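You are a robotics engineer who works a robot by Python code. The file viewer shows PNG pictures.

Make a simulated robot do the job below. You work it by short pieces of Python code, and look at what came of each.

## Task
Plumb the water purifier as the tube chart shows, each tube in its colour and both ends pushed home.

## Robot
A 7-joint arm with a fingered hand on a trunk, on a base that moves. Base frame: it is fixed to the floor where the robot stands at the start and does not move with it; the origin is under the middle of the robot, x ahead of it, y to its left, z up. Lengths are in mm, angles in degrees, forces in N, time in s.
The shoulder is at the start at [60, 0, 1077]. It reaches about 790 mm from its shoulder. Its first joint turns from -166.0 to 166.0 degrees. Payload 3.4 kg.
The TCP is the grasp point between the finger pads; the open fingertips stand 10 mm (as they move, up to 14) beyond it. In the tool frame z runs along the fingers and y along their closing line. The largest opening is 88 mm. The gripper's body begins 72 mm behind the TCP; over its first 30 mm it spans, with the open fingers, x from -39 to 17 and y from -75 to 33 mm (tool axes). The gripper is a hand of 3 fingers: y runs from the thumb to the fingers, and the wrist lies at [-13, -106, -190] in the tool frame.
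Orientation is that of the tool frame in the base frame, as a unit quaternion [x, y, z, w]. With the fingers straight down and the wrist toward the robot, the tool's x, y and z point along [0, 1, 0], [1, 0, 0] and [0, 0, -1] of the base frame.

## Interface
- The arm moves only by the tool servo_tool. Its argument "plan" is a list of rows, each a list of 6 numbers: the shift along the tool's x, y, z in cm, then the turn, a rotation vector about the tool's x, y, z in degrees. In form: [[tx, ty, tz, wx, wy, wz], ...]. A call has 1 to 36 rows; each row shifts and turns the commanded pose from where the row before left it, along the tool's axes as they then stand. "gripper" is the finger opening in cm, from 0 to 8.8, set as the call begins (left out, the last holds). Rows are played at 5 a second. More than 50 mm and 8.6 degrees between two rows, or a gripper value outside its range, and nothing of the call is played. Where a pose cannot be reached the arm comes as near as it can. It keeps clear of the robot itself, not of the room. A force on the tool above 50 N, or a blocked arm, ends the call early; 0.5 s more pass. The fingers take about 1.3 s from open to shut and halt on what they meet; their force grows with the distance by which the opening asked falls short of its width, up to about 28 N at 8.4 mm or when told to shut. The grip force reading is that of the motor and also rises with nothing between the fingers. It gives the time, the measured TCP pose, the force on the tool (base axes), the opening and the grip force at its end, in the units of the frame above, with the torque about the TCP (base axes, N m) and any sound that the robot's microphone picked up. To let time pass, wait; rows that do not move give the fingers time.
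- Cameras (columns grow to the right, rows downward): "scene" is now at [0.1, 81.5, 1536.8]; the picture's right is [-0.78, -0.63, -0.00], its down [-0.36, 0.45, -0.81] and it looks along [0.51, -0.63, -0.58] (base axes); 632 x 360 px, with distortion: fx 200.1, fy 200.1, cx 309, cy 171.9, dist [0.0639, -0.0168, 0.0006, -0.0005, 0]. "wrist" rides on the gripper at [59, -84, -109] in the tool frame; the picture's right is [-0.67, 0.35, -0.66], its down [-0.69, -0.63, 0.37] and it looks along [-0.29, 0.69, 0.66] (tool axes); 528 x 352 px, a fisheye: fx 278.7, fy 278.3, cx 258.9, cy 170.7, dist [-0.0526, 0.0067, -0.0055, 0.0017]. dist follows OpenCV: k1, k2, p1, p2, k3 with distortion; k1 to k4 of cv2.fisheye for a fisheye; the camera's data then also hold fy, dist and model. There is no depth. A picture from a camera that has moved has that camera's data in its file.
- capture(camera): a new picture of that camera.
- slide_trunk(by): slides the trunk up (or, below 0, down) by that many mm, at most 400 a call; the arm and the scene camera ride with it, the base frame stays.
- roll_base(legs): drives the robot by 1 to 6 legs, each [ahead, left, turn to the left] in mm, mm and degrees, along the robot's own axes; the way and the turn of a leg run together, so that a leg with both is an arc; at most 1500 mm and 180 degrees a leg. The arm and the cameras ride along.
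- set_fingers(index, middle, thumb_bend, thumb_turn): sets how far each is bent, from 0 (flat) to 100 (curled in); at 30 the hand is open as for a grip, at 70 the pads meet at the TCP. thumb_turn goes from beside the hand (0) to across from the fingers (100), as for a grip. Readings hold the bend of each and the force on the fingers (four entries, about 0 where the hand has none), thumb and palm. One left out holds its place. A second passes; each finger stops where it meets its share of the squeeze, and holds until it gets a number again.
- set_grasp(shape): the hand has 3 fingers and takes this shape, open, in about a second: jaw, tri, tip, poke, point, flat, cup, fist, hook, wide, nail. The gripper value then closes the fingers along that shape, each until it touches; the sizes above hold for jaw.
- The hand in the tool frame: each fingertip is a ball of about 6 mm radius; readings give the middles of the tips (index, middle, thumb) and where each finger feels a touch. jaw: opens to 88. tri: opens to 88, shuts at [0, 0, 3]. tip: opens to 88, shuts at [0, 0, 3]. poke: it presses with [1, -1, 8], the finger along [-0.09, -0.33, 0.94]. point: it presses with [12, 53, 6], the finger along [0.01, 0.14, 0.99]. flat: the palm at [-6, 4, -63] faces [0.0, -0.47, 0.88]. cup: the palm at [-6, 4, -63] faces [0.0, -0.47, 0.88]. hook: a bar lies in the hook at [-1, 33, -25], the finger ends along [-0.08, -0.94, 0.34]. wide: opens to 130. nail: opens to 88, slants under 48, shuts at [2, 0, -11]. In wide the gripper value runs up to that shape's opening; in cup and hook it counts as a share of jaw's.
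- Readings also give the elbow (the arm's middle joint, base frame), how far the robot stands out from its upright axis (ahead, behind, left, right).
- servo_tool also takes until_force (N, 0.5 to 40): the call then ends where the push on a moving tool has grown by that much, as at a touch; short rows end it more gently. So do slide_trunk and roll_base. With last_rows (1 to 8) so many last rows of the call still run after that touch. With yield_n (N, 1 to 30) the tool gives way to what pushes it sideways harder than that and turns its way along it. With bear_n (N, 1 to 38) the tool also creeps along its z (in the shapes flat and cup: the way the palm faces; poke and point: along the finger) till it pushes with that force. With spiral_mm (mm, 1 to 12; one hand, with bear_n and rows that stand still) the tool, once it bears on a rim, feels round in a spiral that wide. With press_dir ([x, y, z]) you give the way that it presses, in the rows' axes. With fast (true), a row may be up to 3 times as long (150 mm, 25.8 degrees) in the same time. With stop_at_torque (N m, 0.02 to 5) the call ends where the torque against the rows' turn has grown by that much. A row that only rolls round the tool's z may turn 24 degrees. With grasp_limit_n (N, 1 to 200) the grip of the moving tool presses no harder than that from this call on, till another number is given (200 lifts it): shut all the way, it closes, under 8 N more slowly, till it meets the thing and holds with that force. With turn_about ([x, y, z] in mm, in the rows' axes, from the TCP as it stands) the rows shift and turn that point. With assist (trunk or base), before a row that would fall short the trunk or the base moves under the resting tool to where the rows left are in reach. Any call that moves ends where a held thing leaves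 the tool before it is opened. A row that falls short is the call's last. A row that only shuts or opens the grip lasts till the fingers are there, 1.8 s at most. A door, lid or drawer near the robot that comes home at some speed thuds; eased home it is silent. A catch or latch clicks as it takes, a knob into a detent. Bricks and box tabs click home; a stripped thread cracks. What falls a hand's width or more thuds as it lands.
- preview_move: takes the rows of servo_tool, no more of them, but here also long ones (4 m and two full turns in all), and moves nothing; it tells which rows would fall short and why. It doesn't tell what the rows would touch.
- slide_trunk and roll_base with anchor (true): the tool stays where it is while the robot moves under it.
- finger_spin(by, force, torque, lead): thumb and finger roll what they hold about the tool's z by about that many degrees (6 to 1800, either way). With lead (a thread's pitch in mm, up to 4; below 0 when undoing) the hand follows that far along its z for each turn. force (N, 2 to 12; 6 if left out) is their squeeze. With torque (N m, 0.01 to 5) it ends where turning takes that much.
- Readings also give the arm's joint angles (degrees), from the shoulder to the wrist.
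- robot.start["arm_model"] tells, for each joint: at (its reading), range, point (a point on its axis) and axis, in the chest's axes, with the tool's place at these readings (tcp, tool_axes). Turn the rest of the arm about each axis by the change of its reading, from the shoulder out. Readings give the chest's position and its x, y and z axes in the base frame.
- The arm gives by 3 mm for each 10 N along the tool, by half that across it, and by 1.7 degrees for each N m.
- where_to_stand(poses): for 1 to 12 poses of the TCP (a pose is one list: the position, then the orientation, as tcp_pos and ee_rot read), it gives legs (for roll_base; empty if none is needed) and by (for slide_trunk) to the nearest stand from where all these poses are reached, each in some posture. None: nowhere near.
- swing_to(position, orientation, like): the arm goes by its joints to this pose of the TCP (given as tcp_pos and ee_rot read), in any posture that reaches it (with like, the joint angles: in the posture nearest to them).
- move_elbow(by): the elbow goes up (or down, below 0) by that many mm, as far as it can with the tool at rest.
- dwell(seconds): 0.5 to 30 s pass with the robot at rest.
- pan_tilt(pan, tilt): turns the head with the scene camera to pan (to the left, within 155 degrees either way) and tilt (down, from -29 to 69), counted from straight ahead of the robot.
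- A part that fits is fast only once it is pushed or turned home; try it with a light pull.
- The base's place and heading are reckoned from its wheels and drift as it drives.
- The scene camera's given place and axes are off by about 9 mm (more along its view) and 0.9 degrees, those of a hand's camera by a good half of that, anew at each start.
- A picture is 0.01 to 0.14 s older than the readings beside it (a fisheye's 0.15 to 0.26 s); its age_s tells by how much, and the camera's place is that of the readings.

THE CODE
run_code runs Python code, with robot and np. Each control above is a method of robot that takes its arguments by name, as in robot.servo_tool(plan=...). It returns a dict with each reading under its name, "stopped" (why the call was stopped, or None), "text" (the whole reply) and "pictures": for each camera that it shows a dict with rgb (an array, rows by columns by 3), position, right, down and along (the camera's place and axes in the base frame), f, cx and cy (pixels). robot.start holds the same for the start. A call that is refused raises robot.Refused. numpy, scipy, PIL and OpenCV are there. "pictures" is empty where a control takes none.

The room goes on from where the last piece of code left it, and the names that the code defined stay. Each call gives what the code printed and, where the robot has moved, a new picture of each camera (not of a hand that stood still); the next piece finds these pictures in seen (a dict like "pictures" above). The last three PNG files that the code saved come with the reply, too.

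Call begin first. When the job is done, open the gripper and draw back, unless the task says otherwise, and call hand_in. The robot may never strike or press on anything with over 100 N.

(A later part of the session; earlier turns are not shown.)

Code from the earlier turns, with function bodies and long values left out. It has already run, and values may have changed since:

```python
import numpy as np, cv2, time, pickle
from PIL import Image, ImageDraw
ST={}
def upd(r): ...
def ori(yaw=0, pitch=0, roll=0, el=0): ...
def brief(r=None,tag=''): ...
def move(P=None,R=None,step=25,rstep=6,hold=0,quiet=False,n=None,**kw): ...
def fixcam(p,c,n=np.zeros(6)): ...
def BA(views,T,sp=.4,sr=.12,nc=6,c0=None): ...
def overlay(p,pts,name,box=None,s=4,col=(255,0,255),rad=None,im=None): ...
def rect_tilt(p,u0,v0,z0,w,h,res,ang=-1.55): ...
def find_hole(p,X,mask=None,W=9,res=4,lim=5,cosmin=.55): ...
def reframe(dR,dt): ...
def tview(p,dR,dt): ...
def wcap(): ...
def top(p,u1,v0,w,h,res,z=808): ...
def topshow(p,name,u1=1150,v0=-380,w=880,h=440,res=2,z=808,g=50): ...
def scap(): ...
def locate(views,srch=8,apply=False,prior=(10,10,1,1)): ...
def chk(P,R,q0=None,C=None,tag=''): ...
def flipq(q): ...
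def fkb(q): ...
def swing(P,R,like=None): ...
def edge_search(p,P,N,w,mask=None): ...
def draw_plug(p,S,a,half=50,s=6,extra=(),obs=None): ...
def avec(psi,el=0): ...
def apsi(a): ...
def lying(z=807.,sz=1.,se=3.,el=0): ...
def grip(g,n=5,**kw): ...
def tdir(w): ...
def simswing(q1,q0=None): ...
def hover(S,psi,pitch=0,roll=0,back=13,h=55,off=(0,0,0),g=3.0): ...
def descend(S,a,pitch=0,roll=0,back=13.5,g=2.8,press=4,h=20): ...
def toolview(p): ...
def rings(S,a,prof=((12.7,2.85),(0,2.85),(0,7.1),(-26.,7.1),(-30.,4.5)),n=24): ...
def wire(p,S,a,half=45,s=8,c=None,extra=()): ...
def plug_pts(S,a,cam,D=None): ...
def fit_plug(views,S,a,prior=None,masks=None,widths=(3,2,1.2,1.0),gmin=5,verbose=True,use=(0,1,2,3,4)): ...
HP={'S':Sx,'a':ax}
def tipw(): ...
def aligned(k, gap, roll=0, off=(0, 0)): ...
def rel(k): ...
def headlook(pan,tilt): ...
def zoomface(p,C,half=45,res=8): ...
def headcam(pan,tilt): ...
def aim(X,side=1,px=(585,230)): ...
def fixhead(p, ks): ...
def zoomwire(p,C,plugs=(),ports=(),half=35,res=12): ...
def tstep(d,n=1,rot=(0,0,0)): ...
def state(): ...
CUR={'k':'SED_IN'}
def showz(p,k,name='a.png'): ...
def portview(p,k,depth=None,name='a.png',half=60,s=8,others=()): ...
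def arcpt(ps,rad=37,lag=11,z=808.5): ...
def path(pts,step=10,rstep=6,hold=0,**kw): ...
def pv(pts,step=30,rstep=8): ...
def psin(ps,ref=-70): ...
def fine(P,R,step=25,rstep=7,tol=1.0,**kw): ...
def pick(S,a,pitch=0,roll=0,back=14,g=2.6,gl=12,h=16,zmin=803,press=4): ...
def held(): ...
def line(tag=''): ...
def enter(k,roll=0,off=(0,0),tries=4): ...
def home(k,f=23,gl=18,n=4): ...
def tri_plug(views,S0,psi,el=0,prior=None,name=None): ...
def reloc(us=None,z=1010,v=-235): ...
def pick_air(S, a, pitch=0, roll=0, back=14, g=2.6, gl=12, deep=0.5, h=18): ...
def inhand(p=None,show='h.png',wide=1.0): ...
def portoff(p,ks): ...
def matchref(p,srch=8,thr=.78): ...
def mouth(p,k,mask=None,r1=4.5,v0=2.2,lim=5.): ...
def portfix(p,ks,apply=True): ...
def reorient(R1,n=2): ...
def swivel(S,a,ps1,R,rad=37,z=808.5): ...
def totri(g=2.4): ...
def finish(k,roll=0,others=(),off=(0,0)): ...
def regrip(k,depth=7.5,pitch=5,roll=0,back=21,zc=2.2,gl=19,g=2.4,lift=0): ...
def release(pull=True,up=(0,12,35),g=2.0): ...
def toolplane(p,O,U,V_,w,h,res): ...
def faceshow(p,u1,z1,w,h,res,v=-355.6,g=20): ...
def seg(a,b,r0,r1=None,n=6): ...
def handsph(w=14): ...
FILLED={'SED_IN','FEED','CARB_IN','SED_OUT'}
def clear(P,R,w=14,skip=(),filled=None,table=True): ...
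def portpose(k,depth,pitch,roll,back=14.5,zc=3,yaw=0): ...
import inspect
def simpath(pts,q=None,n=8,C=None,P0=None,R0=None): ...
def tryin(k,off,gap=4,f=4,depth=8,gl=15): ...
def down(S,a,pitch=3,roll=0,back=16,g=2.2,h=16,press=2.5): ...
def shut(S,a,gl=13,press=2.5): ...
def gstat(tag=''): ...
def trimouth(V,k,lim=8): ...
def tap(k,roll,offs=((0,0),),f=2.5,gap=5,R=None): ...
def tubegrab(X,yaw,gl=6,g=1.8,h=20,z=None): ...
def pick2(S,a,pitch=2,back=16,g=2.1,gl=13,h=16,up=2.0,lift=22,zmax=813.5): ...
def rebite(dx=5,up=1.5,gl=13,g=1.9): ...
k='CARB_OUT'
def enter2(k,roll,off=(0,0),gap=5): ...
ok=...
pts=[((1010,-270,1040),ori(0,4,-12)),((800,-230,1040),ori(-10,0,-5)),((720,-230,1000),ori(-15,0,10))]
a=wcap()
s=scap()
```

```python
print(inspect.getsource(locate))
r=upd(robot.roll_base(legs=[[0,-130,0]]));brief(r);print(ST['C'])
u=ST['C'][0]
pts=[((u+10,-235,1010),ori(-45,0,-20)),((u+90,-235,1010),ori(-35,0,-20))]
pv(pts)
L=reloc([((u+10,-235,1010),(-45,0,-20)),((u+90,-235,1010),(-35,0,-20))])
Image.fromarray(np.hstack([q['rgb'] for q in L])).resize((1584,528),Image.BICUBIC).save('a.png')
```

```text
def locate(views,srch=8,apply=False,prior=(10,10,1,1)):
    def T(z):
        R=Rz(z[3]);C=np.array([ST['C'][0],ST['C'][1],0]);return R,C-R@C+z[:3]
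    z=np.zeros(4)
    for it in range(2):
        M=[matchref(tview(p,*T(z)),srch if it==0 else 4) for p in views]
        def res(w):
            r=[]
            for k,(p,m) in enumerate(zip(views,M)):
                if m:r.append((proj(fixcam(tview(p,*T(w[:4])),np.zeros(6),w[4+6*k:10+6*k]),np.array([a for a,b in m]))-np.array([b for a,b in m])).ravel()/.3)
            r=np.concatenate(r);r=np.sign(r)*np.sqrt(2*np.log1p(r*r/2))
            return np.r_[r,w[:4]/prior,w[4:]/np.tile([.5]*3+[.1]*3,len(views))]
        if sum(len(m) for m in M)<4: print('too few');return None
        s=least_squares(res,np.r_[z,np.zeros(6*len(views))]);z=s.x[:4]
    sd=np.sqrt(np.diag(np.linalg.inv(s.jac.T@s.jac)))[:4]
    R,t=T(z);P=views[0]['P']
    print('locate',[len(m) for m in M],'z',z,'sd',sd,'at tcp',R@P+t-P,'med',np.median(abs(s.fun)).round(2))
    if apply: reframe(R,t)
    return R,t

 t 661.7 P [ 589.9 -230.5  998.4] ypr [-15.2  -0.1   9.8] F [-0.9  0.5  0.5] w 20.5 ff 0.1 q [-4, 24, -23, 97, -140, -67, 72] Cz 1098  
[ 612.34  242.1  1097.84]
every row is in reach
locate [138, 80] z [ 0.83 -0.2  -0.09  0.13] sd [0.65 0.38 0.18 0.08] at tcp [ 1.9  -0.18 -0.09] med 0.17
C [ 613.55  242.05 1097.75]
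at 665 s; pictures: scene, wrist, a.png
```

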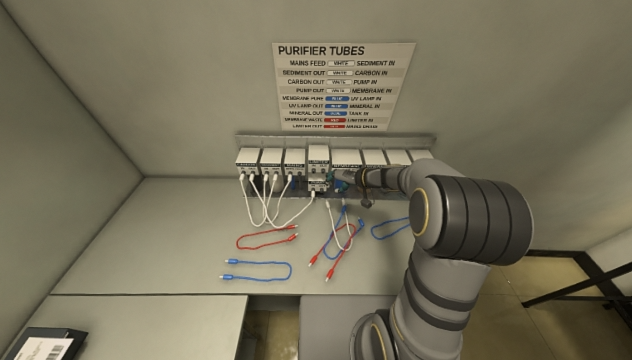

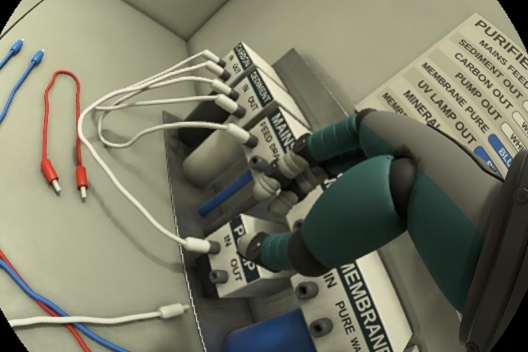

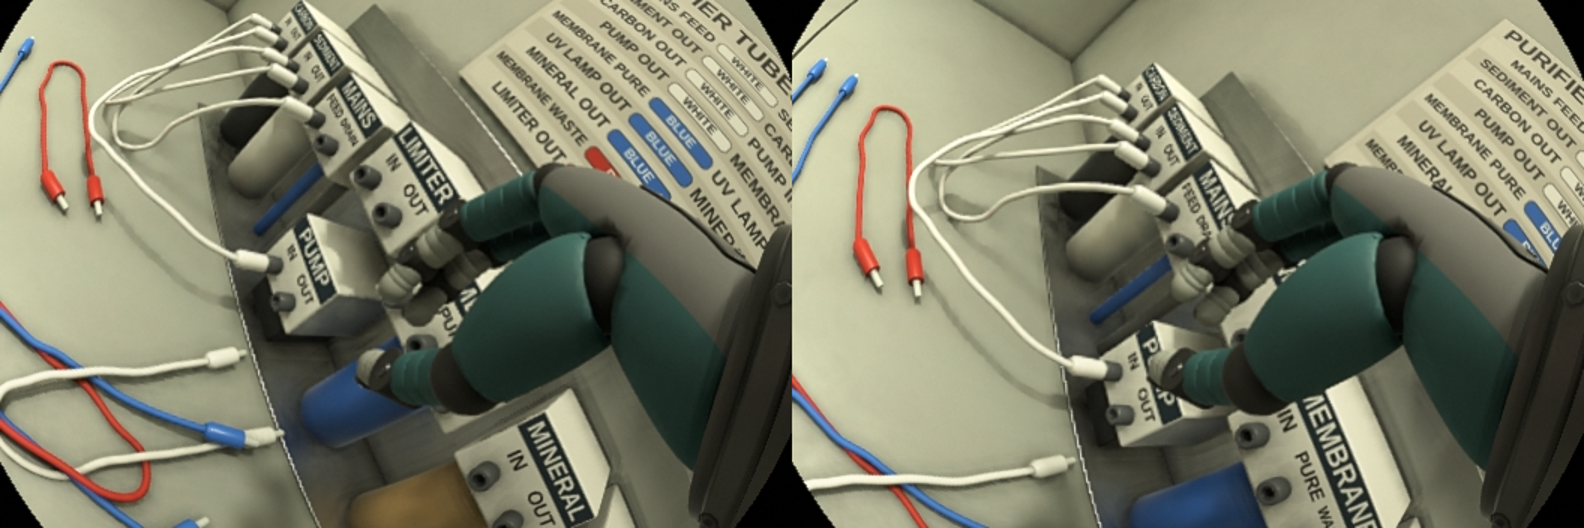

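```python
pts=[((715,-150,930),ori(0,0,0)),((725,-90,870),ori(56,0,0))]
rest=[((718,-81,810),ori(56,0,0)),((811,60,865),ori(56,0,0)),((780,0,1060),ori(30,0,0)),((400,-70,1060),ori(0,0,0)),((610,-70,815),ori(0,0,0))]
simpath(pts+rest);pv(pts+rest)
```

```text
[ 715. -150.  930.] q [  -9   19  -13  121 -127  -56   52] maxstep 4 err 0.0 elbow [ 630.   65. 1333.] wrist [ 609. -163. 1120.]
[725. -90. 870.] q [ -14   33   -6  113 -150  -66   22] maxstep 4 err 0.0 elbow [ 656.   16. 1298.] wrist [ 676. -185. 1060.]
[718. -81. 810.] q [ -12   42   -5  113 -147  -59   17] maxstep 1 err 0.1 elbow [ 659.  -15. 1268.] wrist [ 669. -176. 1000.]
[811.  60. 865.] q [ -26   19    7  140 -134  -47   28] maxstep 4 err 0.0 elbow [ 673.   78. 1332.] wrist [ 762.  -35. 1055.]
[ 780.    0. 1060.] q [ -18  -15   -1  132 -143  -76   65] maxstep 6 err 0.0 elbow [ 603.  214. 1358.] wrist [ 695.  -64. 1250.]
[ 400.  -70. 1060.] q [  19   23  -41   94 -147 -103   27] maxstep 10 err 0.1 elbow [ 557.   68. 1328.] wrist [ 294.  -83. 1250.]
[610. -70. 815.] q [   3   36  -21  131 -116  -54   12] maxstep 9 err 0.0 elbow [ 597.    3. 1291.] wrist [ 504.  -83. 1005.]
would fall short: row 9, 10, 11 (row 9: the arm would meet the robot's body; short by 42.0 mm and 0.0 degrees; another posture of the arm reaches the last pose; with assist the robot looks for a place from which the rows are in reach)
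at 665 s; pictures: scene, wrist
```

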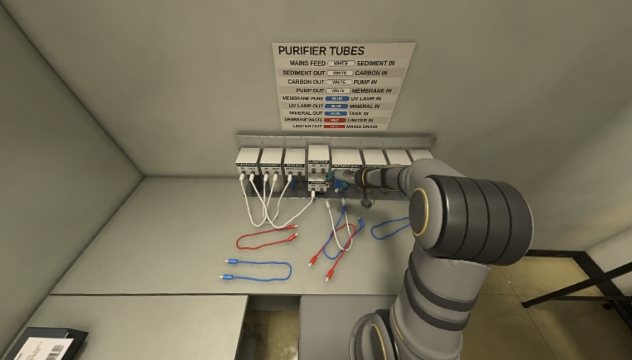

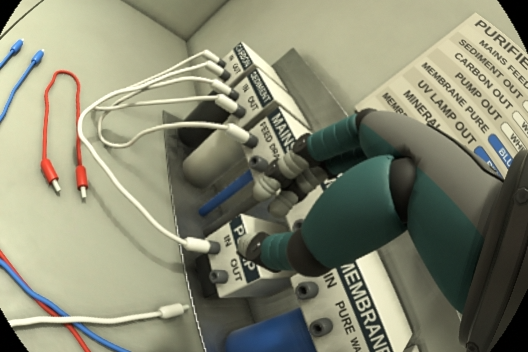

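```python
rest=[((718,-81,810),ori(56,0,0)),((770,-15,840),ori(50,0,0)),((865,15,875),ori(40,0,0)),((840,-50,1060),ori(20,0,0)),((600,-100,1070),ori(0,0,0)),((400,-70,1060),ori(0,0,0)),((610,-70,815),ori(0,0,0))]
ok=pv(pts+rest)
path(pts[:1],step=25);w1=wcap();path(pts[1:],step=20,hold=1);a=wcap()
Image.fromarray(a['rgb']).resize((1056,704),Image.BICUBIC).save('a.png')
ims=[np.array(topshow(q,'b.png',u1=800,v0=-180,w=180,h=180,res=4,z=806,g=20)) for q in (w1,a)];Image.fromarray(np.hstack(ims)).save('b.png')
```

```text
every row is in reach
path err 1.7 t 666.9 P [ 715.8 -148.6  929.4] ypr [-0.3 -0.3  0.2] F [ 0.  -0.2  0.4] w 20.5 ff 0.1 q [-9, 19, -13, 121, -127, -56, 52] Cz 1098  
path err 3.4 t 669.2 P [724.6 -93.3 870.3] ypr [56.3  0.1 -0. ] F [0.5 0.1 0.3] w 20.5 ff 0.1 q [-14, 33, -7, 113, -150, -67, 22] Cz 1098
at 669 s; pictures: scene, wrist, a.png, b.png
```

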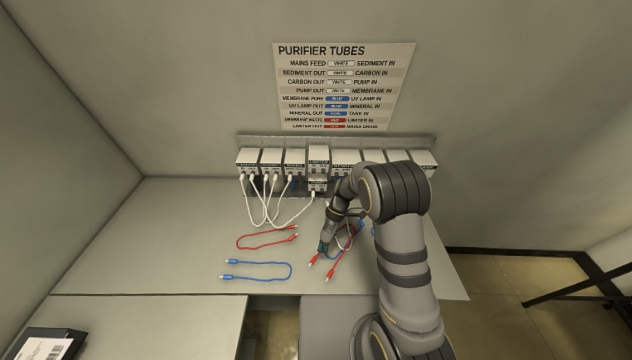

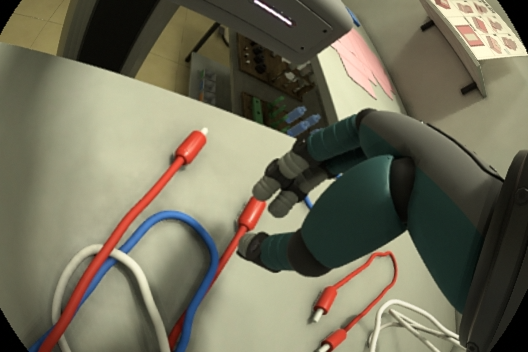

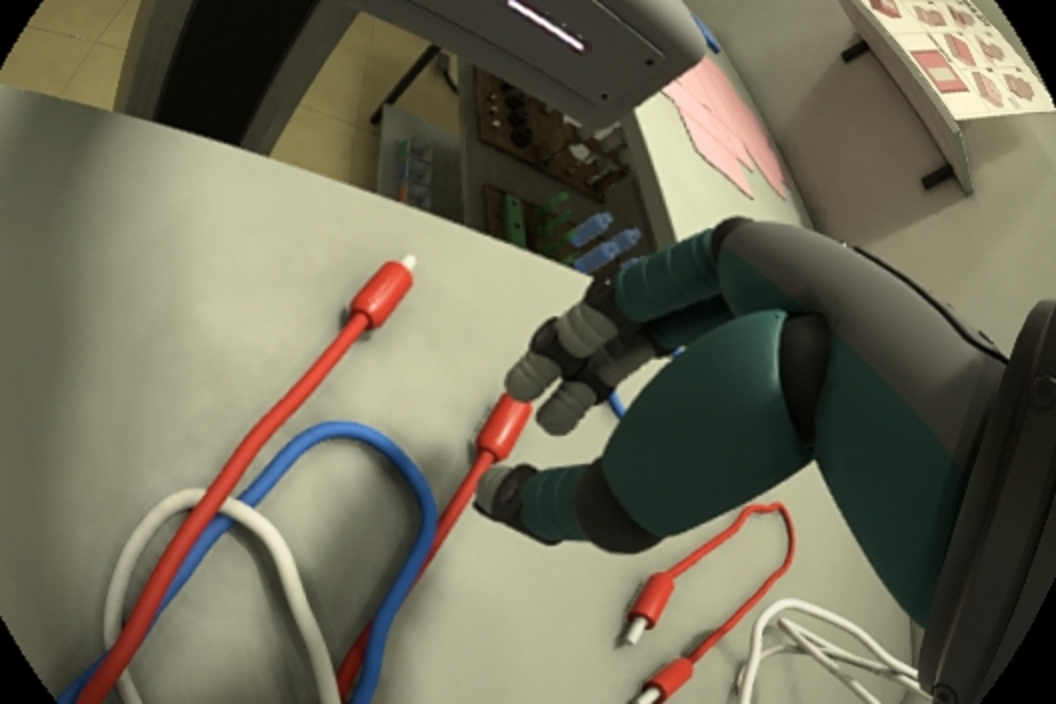

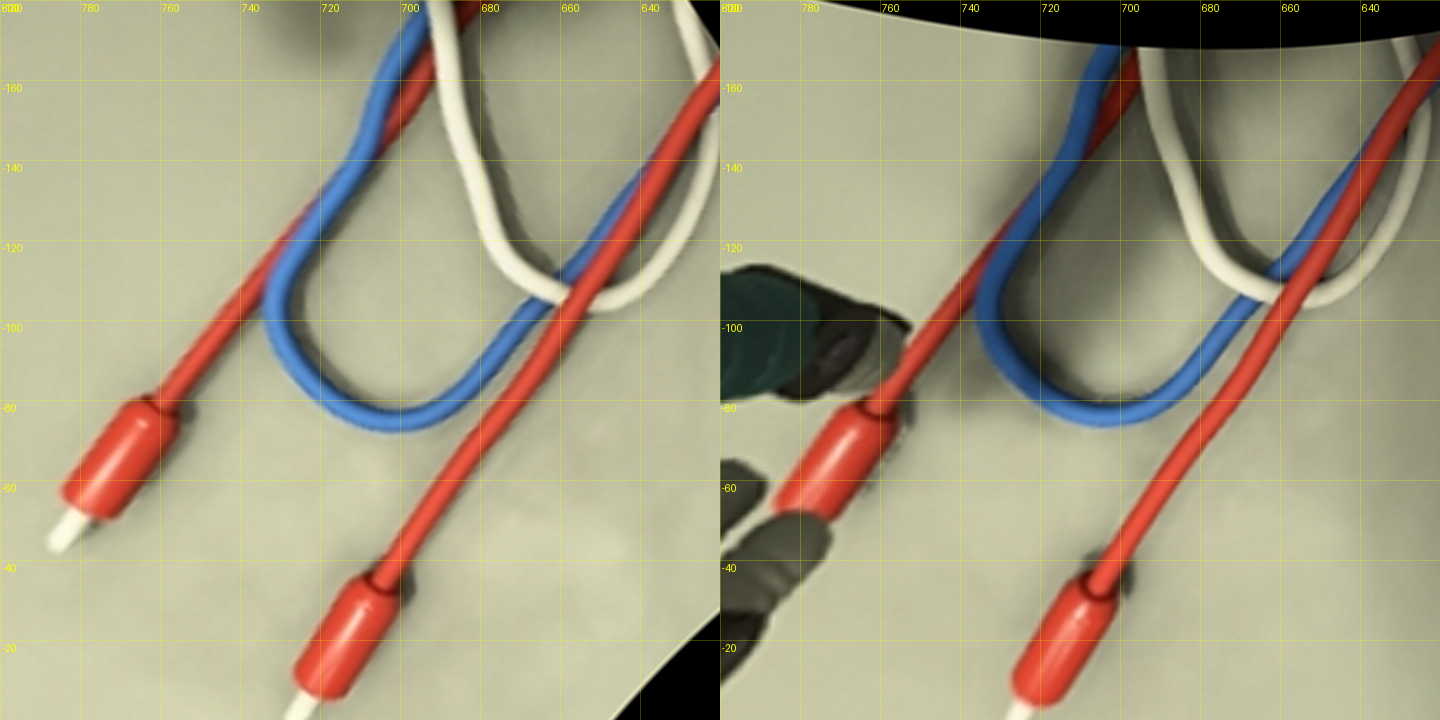

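```python
tubegrab((718.5,-83),54,gl=8,g=1.8)
P0=ST['P'].copy()
path([(P0+[8,12,14],None)],step=5,hold=1);w1=wcap();gstat()
path([((770,-15,840),ori(50,0,0))],step=8,hold=1);w2=wcap();gstat();s=scap()
Image.fromarray(np.hstack([w1['rgb'],w2['rgb']])).resize((1584,528),Image.BICUBIC).save('a.png');topshow(s,'b.png',u1=950,w=600)
```

```text
down t 673.8 P [720.2 -81.1 810.1] ypr [53.7  0.1  0.2] F [-1.6 -0.2  4. ] w 16.1 ff 0.1 q [-12, 42, -6, 114, -145, -58, 17] Cz 1098  
shut t 675.4 P [721.1 -80.9 811.4] ypr [54. -0.  0.] F [1.3 0.4 6.8] w 0.2 ff 8.3 q [-13, 42, -6, 114, -145, -58, 17] Cz 1098  
 w 0.2 tips [[8.8, 4.1, 3.8], [-5.4, 4.5, 5.1], [1.2, -9.4, 3.2]] dz [None, np.float64(6.6), None] ff [0.0, 4.9] 0.1
path err 2.6 t 677.2 P [728.1 -68.9 823. ] ypr [53.8 -0.1  0.3] F [-0.6  0.2 -0.3] w 0.2 ff 7.9 q [-14, 38, -6, 118, -145, -58, 18] Cz 1098  
 w 0.2 tips [[8.6, 3.6, 3.9], [-6.8, 4.9, 4.5], [0.9, -8.2, 3.7]] dz [] ff [0.0, 0.0] 0.1
path err 1.2 t 679.6 P [770.8 -15.3 840.9] ypr [50.3  0.3 -0.2] F [ 0.5 -0.3 -0.5] w 0.2 ff 8.1 q [-19, 29, -2, 130, -137, -51, 22] Cz 1098  
 w 0.2 tips [[8.4, 2.0, 2.8], [-6.8, 4.9, 4.5], [0.6, -8.3, 4.5]] dz [] ff [0.0, 0.1] 0.0
at 680 s; pictures: scene, wrist, a.png, b.png
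```

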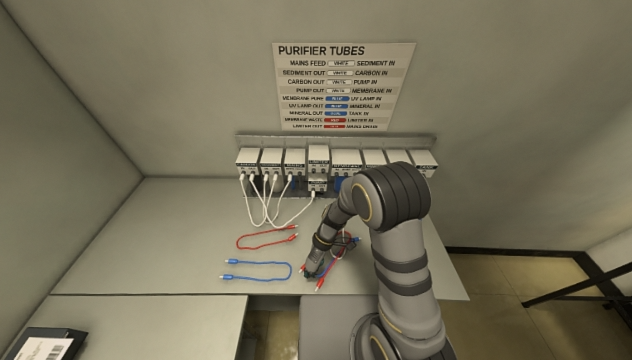

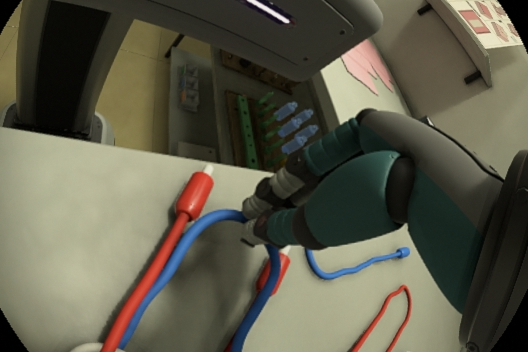

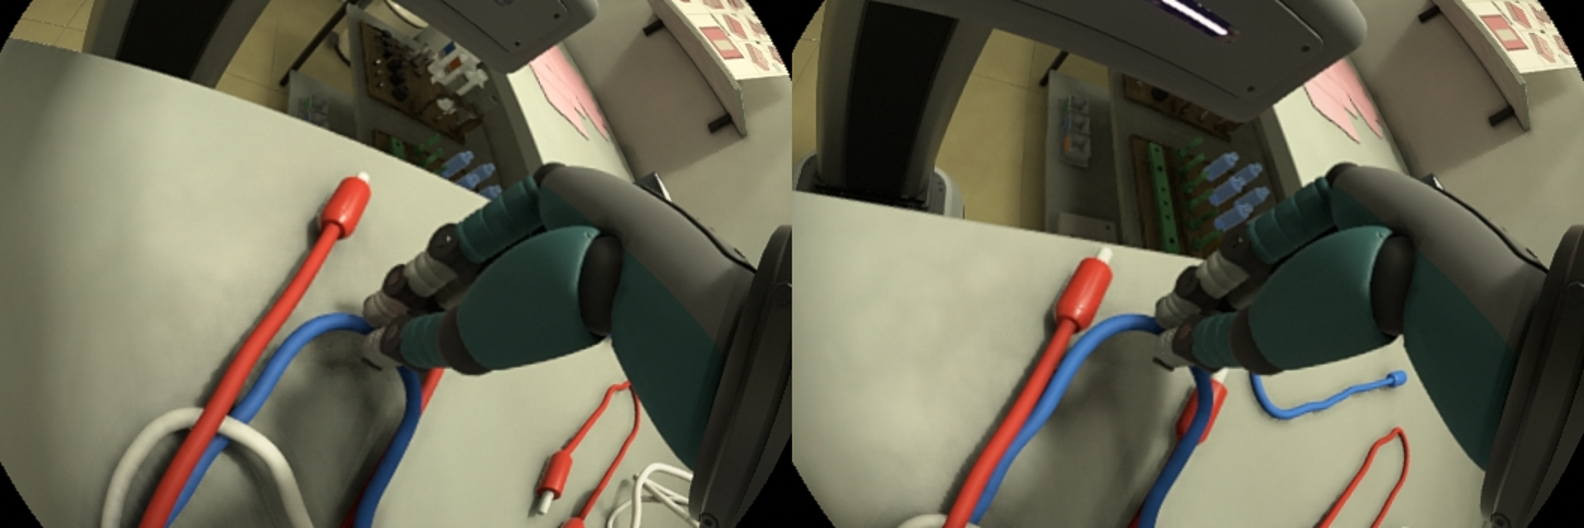

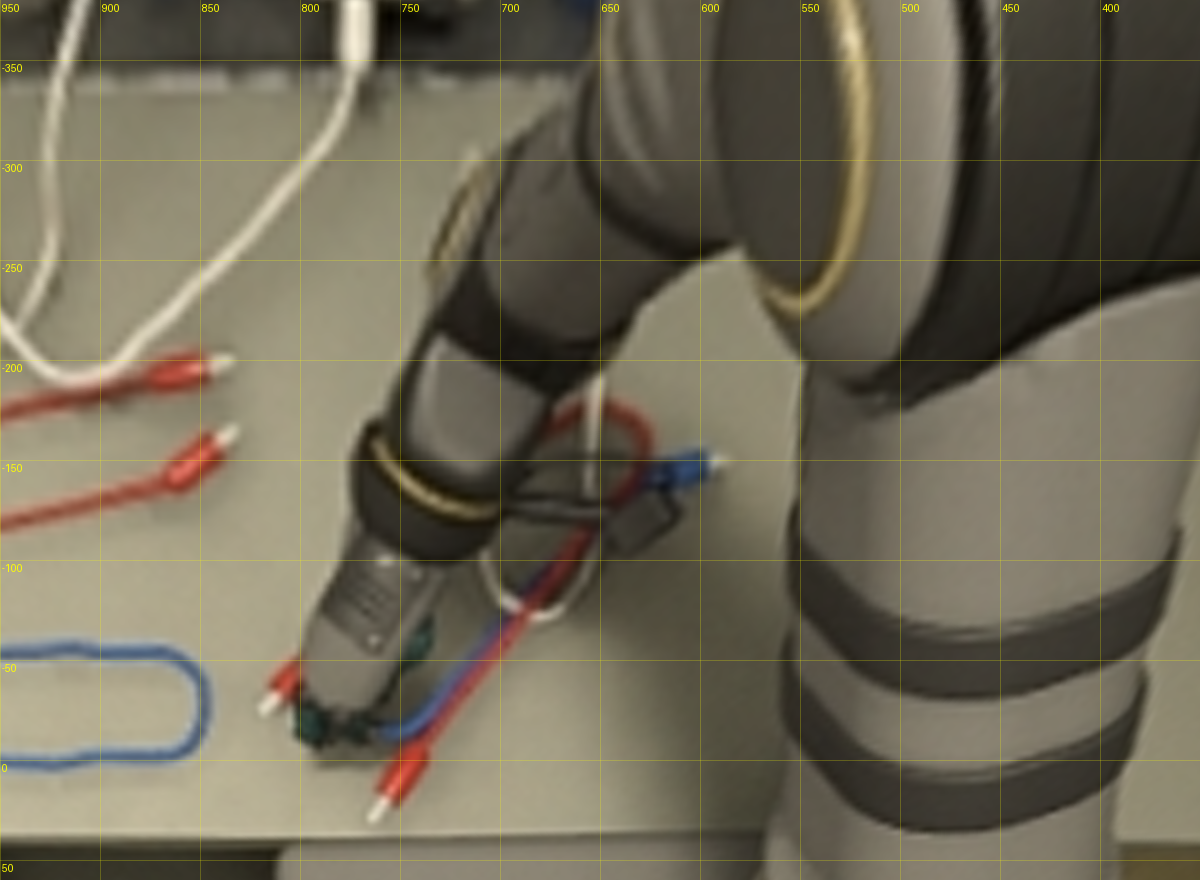

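```python
path([((790,-45,900),ori(45,0,0))],step=10,hold=1);s1=scap();w1=wcap()
path([((820,-85,960),ori(35,0,0))],step=10,hold=2);s2=scap();w2=wcap()
c2=lambda q:q['rgb'][170:310,260:420]
Image.fromarray(np.hstack([c2(s1),c2(s2)])).resize((1600,700),Image.BICUBIC).save('a.png')
Image.fromarray(np.hstack([w1['rgb'],w2['rgb']])).resize((1584,528),Image.BICUBIC).save('b.png')
```

```text
path err 1.7 t 682.3 P [788.5 -44.6 899.4] ypr [44.8 -0.4  0.2] F [ 0.8 -0.8  0.3] w 0.2 ff 8.5 q [-21, 21, -4, 125, -140, -59, 36] Cz 1098  
path err 1.1 t 684.8 P [821.  -85.5 960.3] ypr [34.9  0.1 -0.3] F [-0.1  0.1 -0.6] w 0.2 ff 8.0 q [-23, 17, -4, 116, -138, -65, 51] Cz 1098
at 685 s; pictures: scene, wrist, a.png, b.png
```

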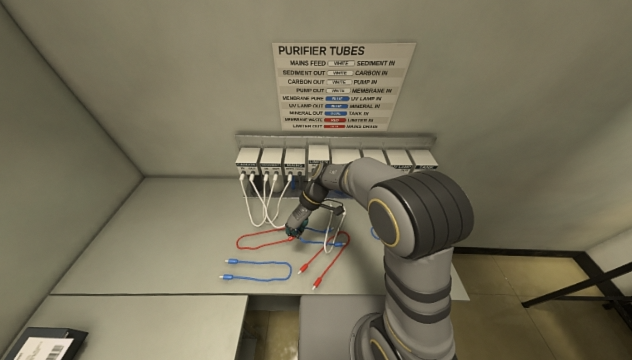

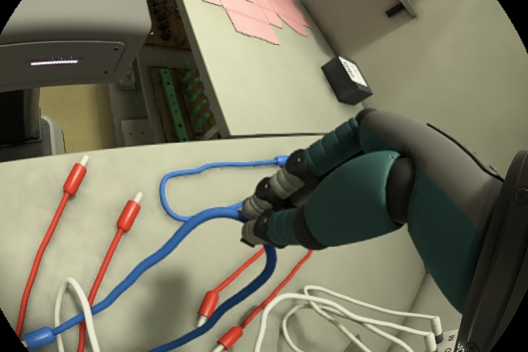

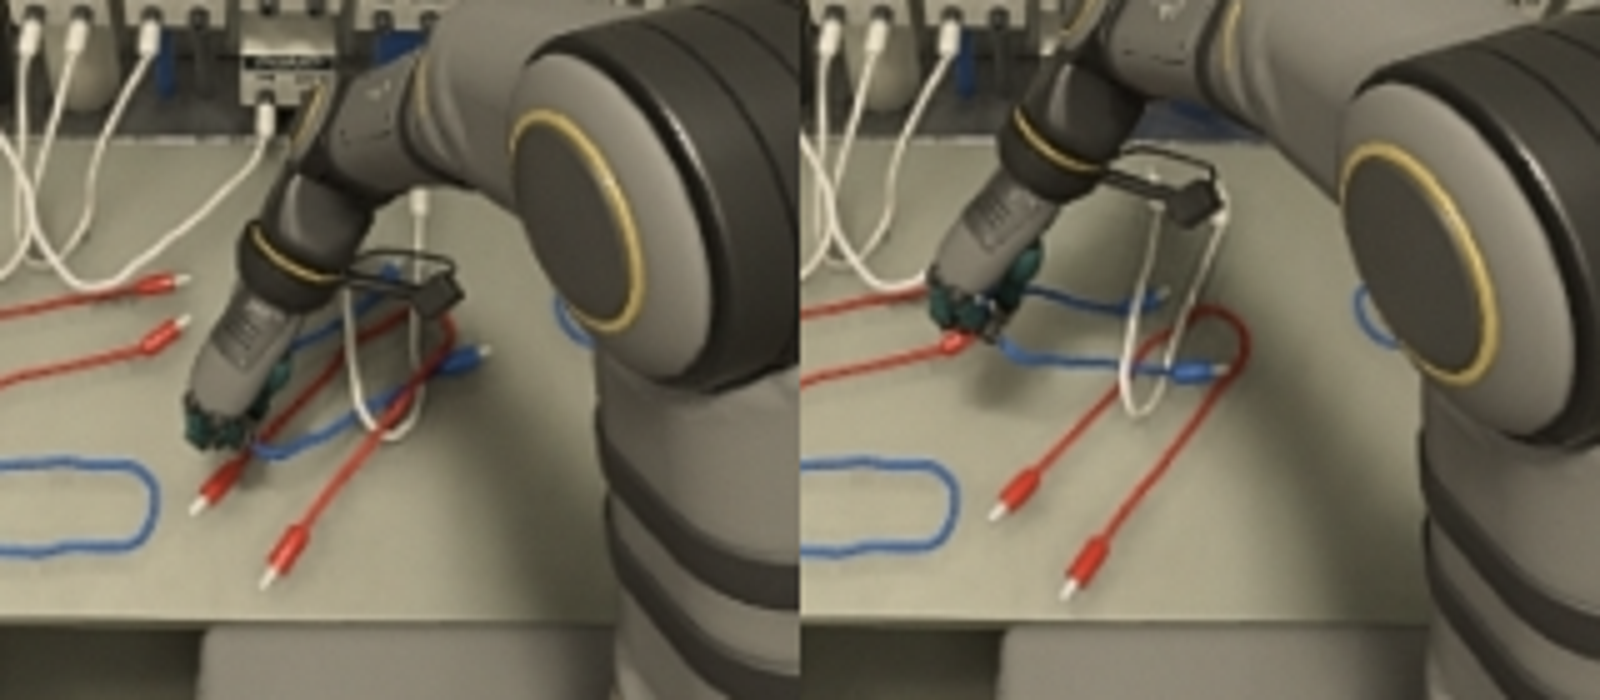

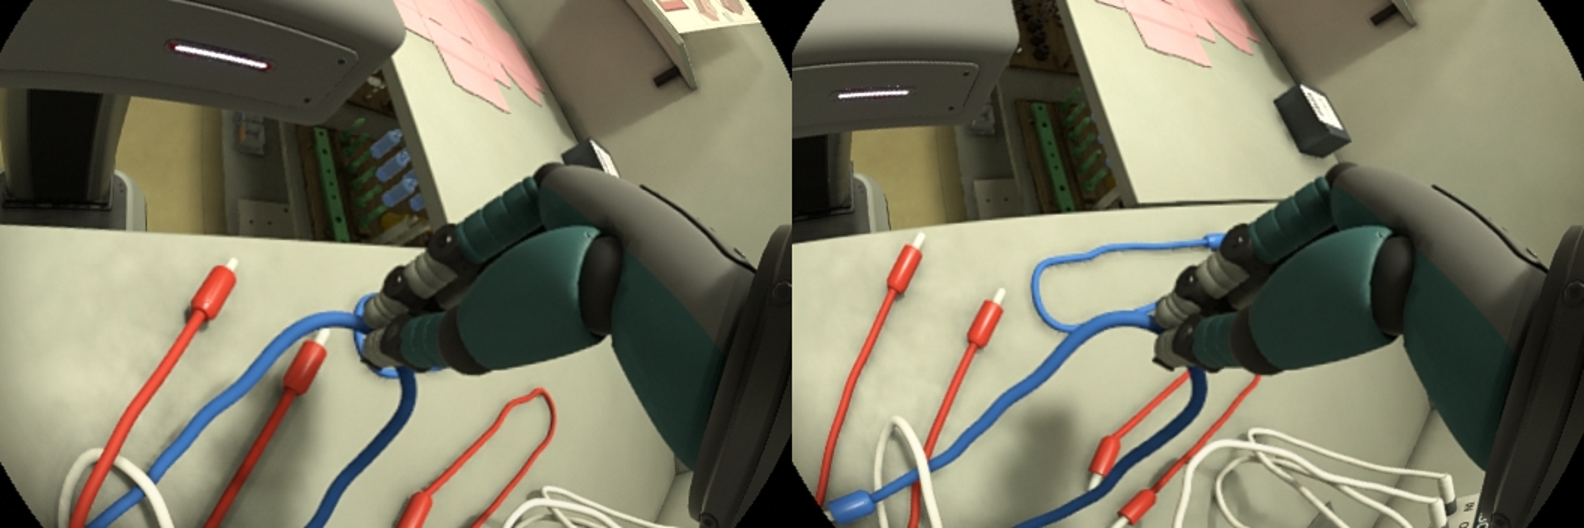

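```python
path([((865,-80,965),ori(30,0,0))],step=8,hold=1);s1=scap();w1=wcap()
path([((905,-75,975),ori(25,0,0))],step=8,hold=2);s2=scap();w2=wcap()
c2=lambda q:q['rgb'][170:310,240:400]
Image.fromarray(np.hstack([c2(s1),c2(s2)])).resize((1600,700),Image.BICUBIC).save('a.png')
```

```text
path err 1.4 t 689.8 P [864.  -80.5 964.1] ypr [30.2  0.2  0.3] F [-0.4  0.  -0.6] w 0.2 ff 8.1 q [-27, 17, -2, 115, -135, -60, 59] Cz 1098  
path err 1.5 t 691.9 P [905.1 -73.5 975.4] ypr [25.1 -0.3 -0. ] F [ 0.2  0.5 -0.3] w 0.2 ff 7.8 q [-31, 17, 0, 113, -133, -56, 68] Cz 1098
at 693 s; pictures: scene, wrist, a.png
```

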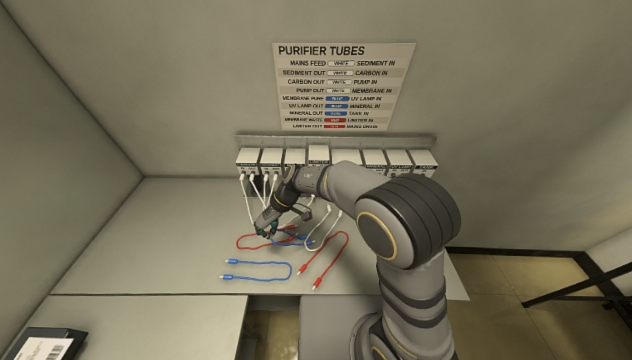

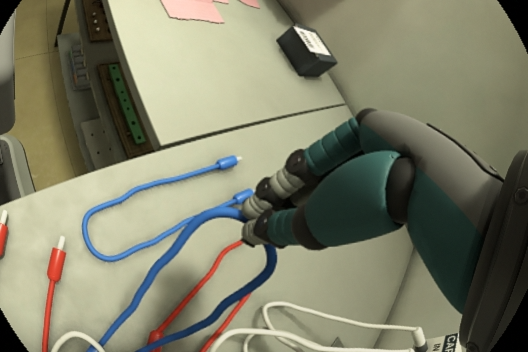

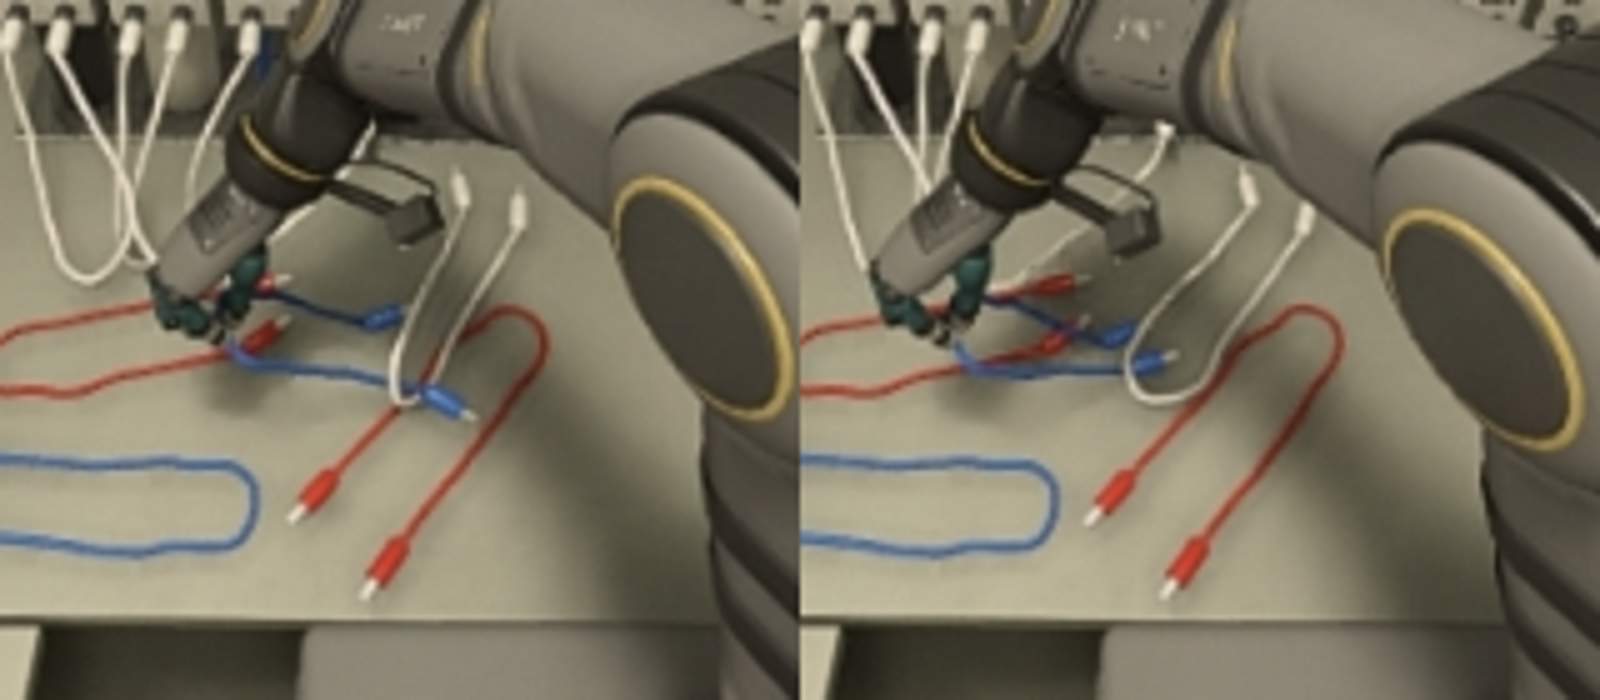

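```python
path([((945,-72,980),ori(22,0,0))],step=8,hold=1);s1=scap()
path([((880,-80,1085),ori(15,0,0))],step=12,hold=2);s2=scap();w2=wcap()
c2=lambda q:q['rgb'][170:310,230:390]
Image.fromarray(np.hstack([c2(s1),c2(s2)])).resize((1600,700),Image.BICUBIC).save('a.png')
```

```text
path err 1.7 t 697.2 P [945.8 -73.5 980.3] ypr [21.8  0.2 -0.1] F [ 0.9  0.5 -0.4] w 0.2 ff 7.3 q [-35, 19, 1, 108, -133, -52, 76] Cz 1098  
path err 1.3 t 700.1 P [ 879.4  -79.1 1084.3] ypr [14.7 -0.   0. ] F [ 0.  -0.1 -0.5] w 0.2 ff 7.9 q [-31, 1, -4, 110, -140, -64, 87] Cz 1098
at 701 s; pictures: scene, wrist, a.png
```

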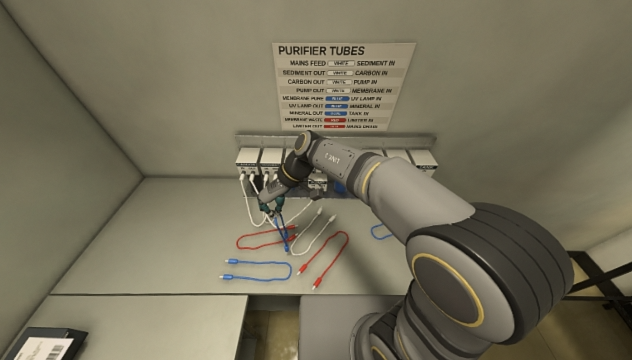

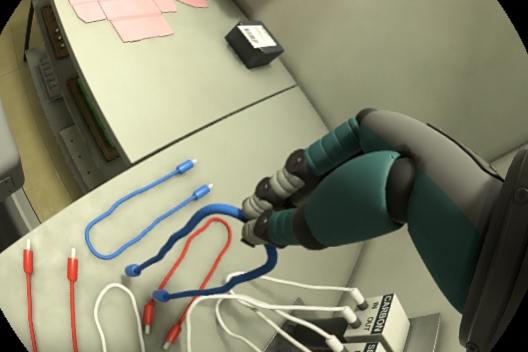

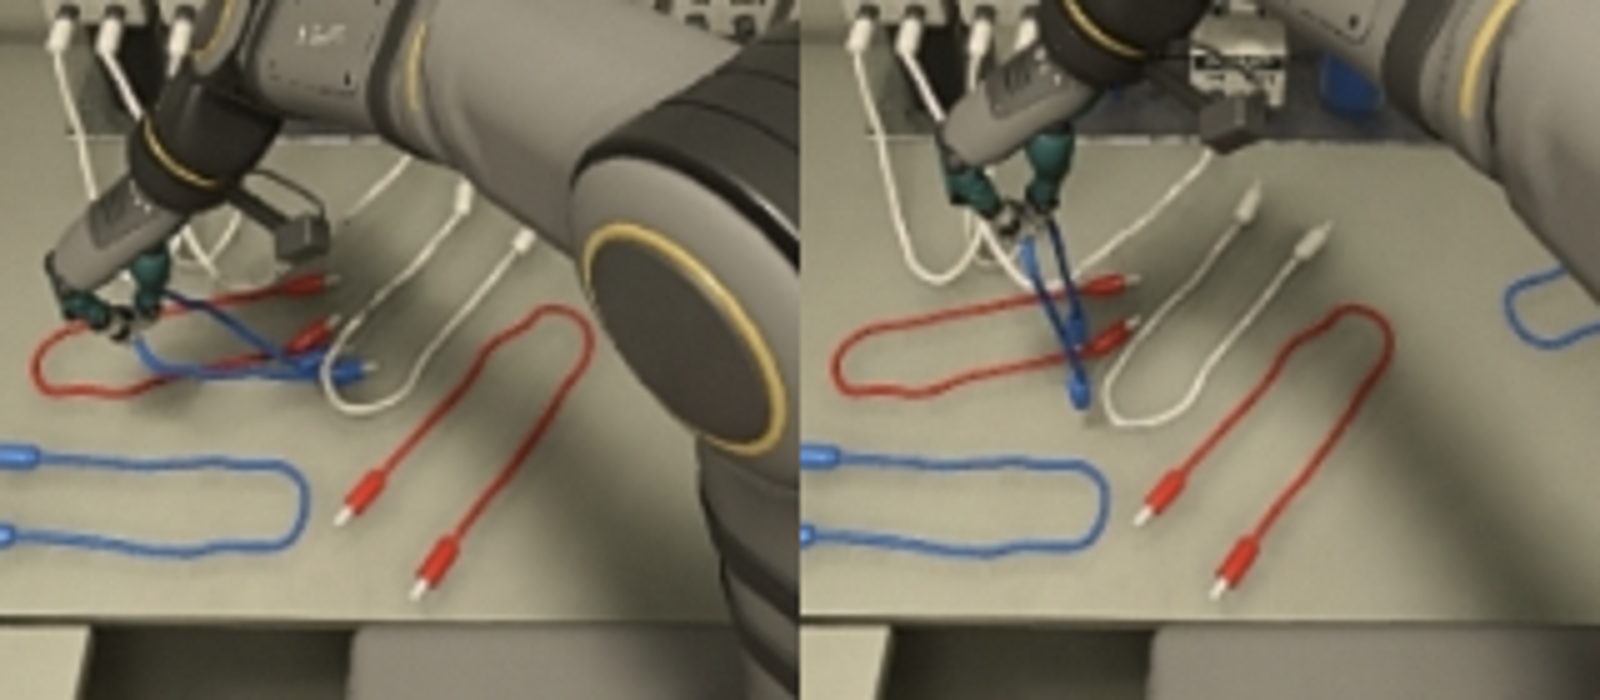

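```python
pts=[((620,-110,1095),ori(5,0,0)),((385,-65,1090),ori(0,0,0))]
land=[((390,-62,1066),ori(0,0,0)),((455,-60,1032),ori(0,0,0)),((530,-60,975),ori(0,0,0)),((585,-60,905),ori(0,0,0)),((615,-60,822),ori(0,0,0))]
if pv(pts+land):
    path(pts,step=22,hold=6)
    path(land,step=16,hold=1)
    r=upd(robot.servo_tool(plan=tstep((0,0,-10),4),until_force=2))
    r=upd(robot.servo_tool(plan=[[0]*6]*2,gripper=2.1))
    move(ST['P']+[0,0,30],step=12,quiet=True)
    path([((700,-255,900),ori(-30,0,0))],step=25,hold=1)
a=wcap();s=scap();topshow(s,'b.png');Image.fromarray(a['rgb']).resize((1056,704),Image.BICUBIC).save('a.png');topshow(a,'c.png',u1=850,v0=-350,w=280,h=280,res=3,z=807,g=20)
```

```text
every row is in reach
path err 2.8 t 708.3 P [ 385.4  -67.4 1091.5] ypr [ 0.3 -0.1  0.2] F [-0.3 -0.4  0.3] w 0.2 ff 8.4 q [21, 24, -42, 87, -148, -109, 27] Cz 1097  
path err 1.4 t 713.9 P [615.9 -59.7 821. ] ypr [-0.2 -0.1 -0.2] F [ 0.1 -0.8 -0.2] w 0.2 ff 8.4 q [2, 33, -21, 134, -116, -53, 12] Cz 1097  
path err 2.0 t 721.2 P [ 699.1 -253.7  901.2] ypr [-29.9   0.4   0. ] F [ 0.2  0.3 -0.8] w 21.6 ff 0.1 q [-14, 32, -20, 108, -109, -45, 65] Cz 1096
at 721 s; pictures: scene, wrist, b.png, a.png, c.png
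```

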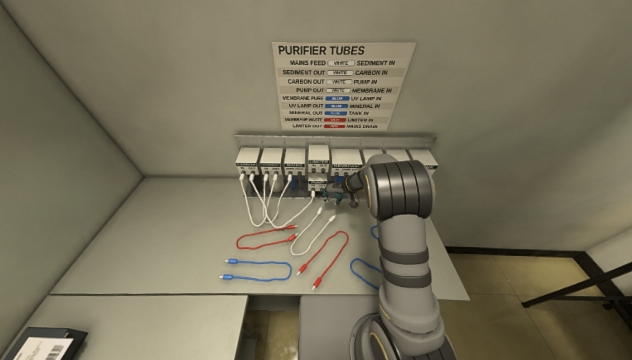

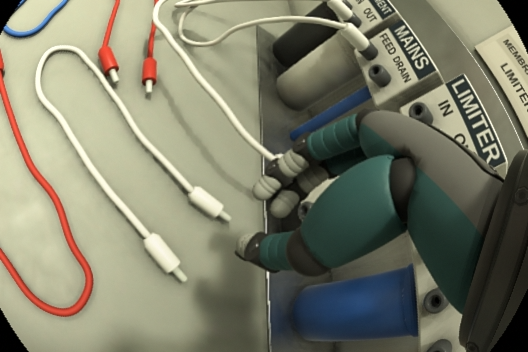

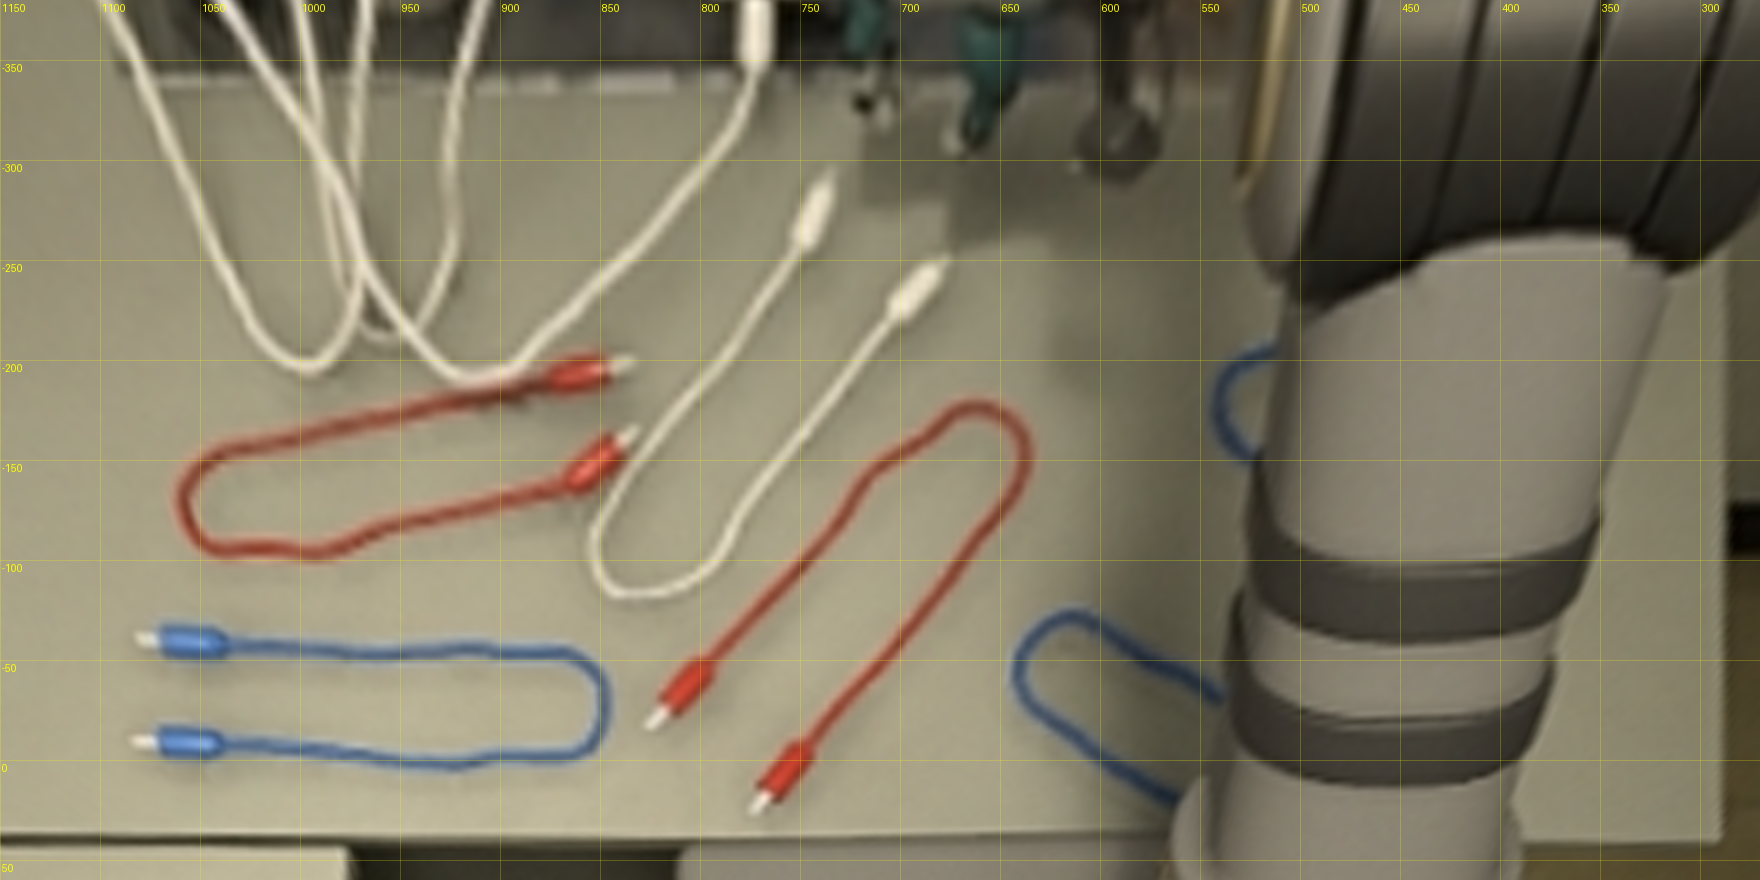

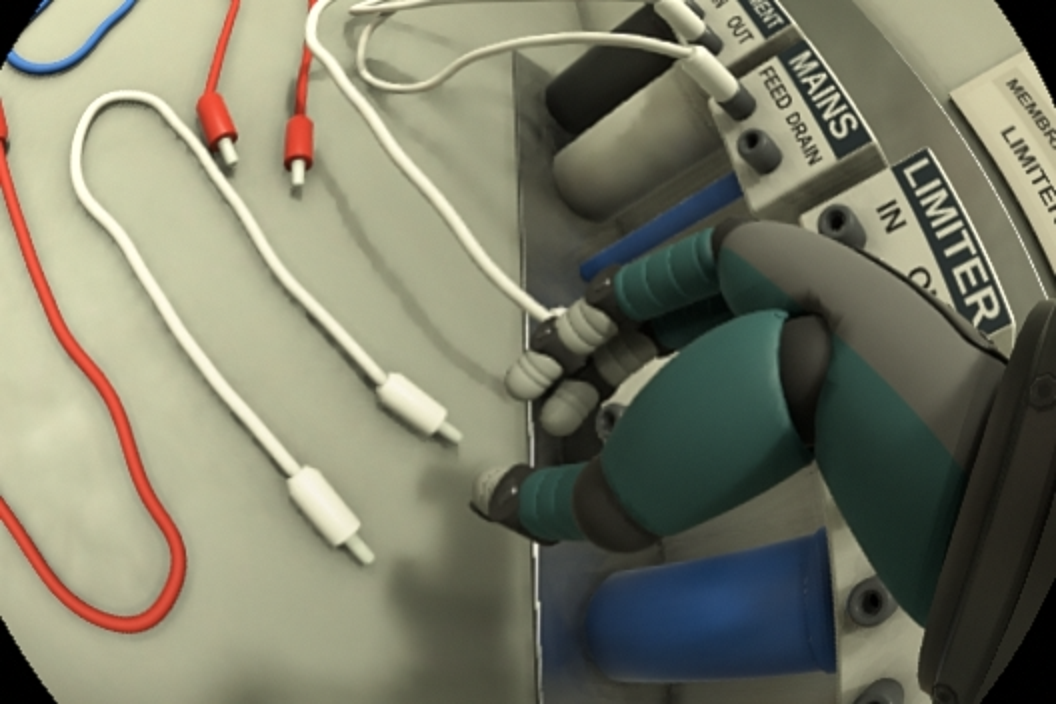

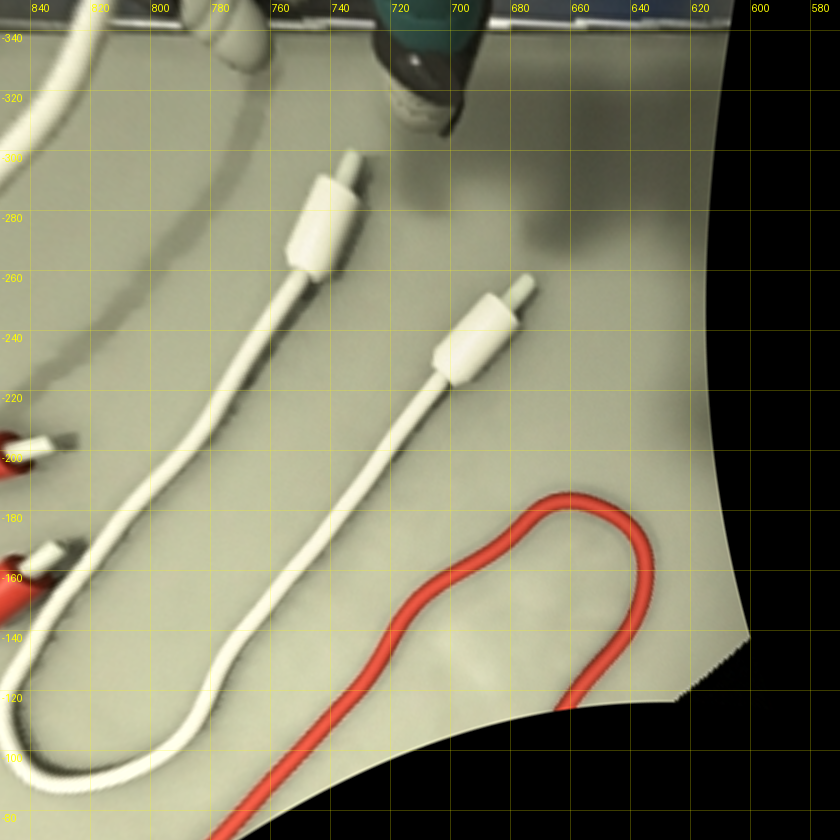

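```python
pts=[((600,-130,930),ori(-10,0,0)),((480,-50,930),ori(10,0,0))]
if pv(pts):path(pts,step=25,hold=1)
a=wcap();s=scap();topshow(s,'b.png',u1=800,v0=-300,w=520,h=420);Image.fromarray(a['rgb']).resize((1056,704),Image.BICUBIC).save('a.png');topshow(a,'c.png',u1=700,v0=-150,w=350,h=280,res=3,z=807,g=25)
```

```text
every row is in reach
path err 1.7 t 725.1 P [481.3 -50.9 929.7] ypr [10.1 -0.2 -0.2] F [-0.6  0.3  0.5] w 21.6 ff 0.1 q [11, 25, -36, 118, -146, -79, 15] Cz 1096
at 725 s; pictures: scene, wrist, b.png, a.png, c.png
```

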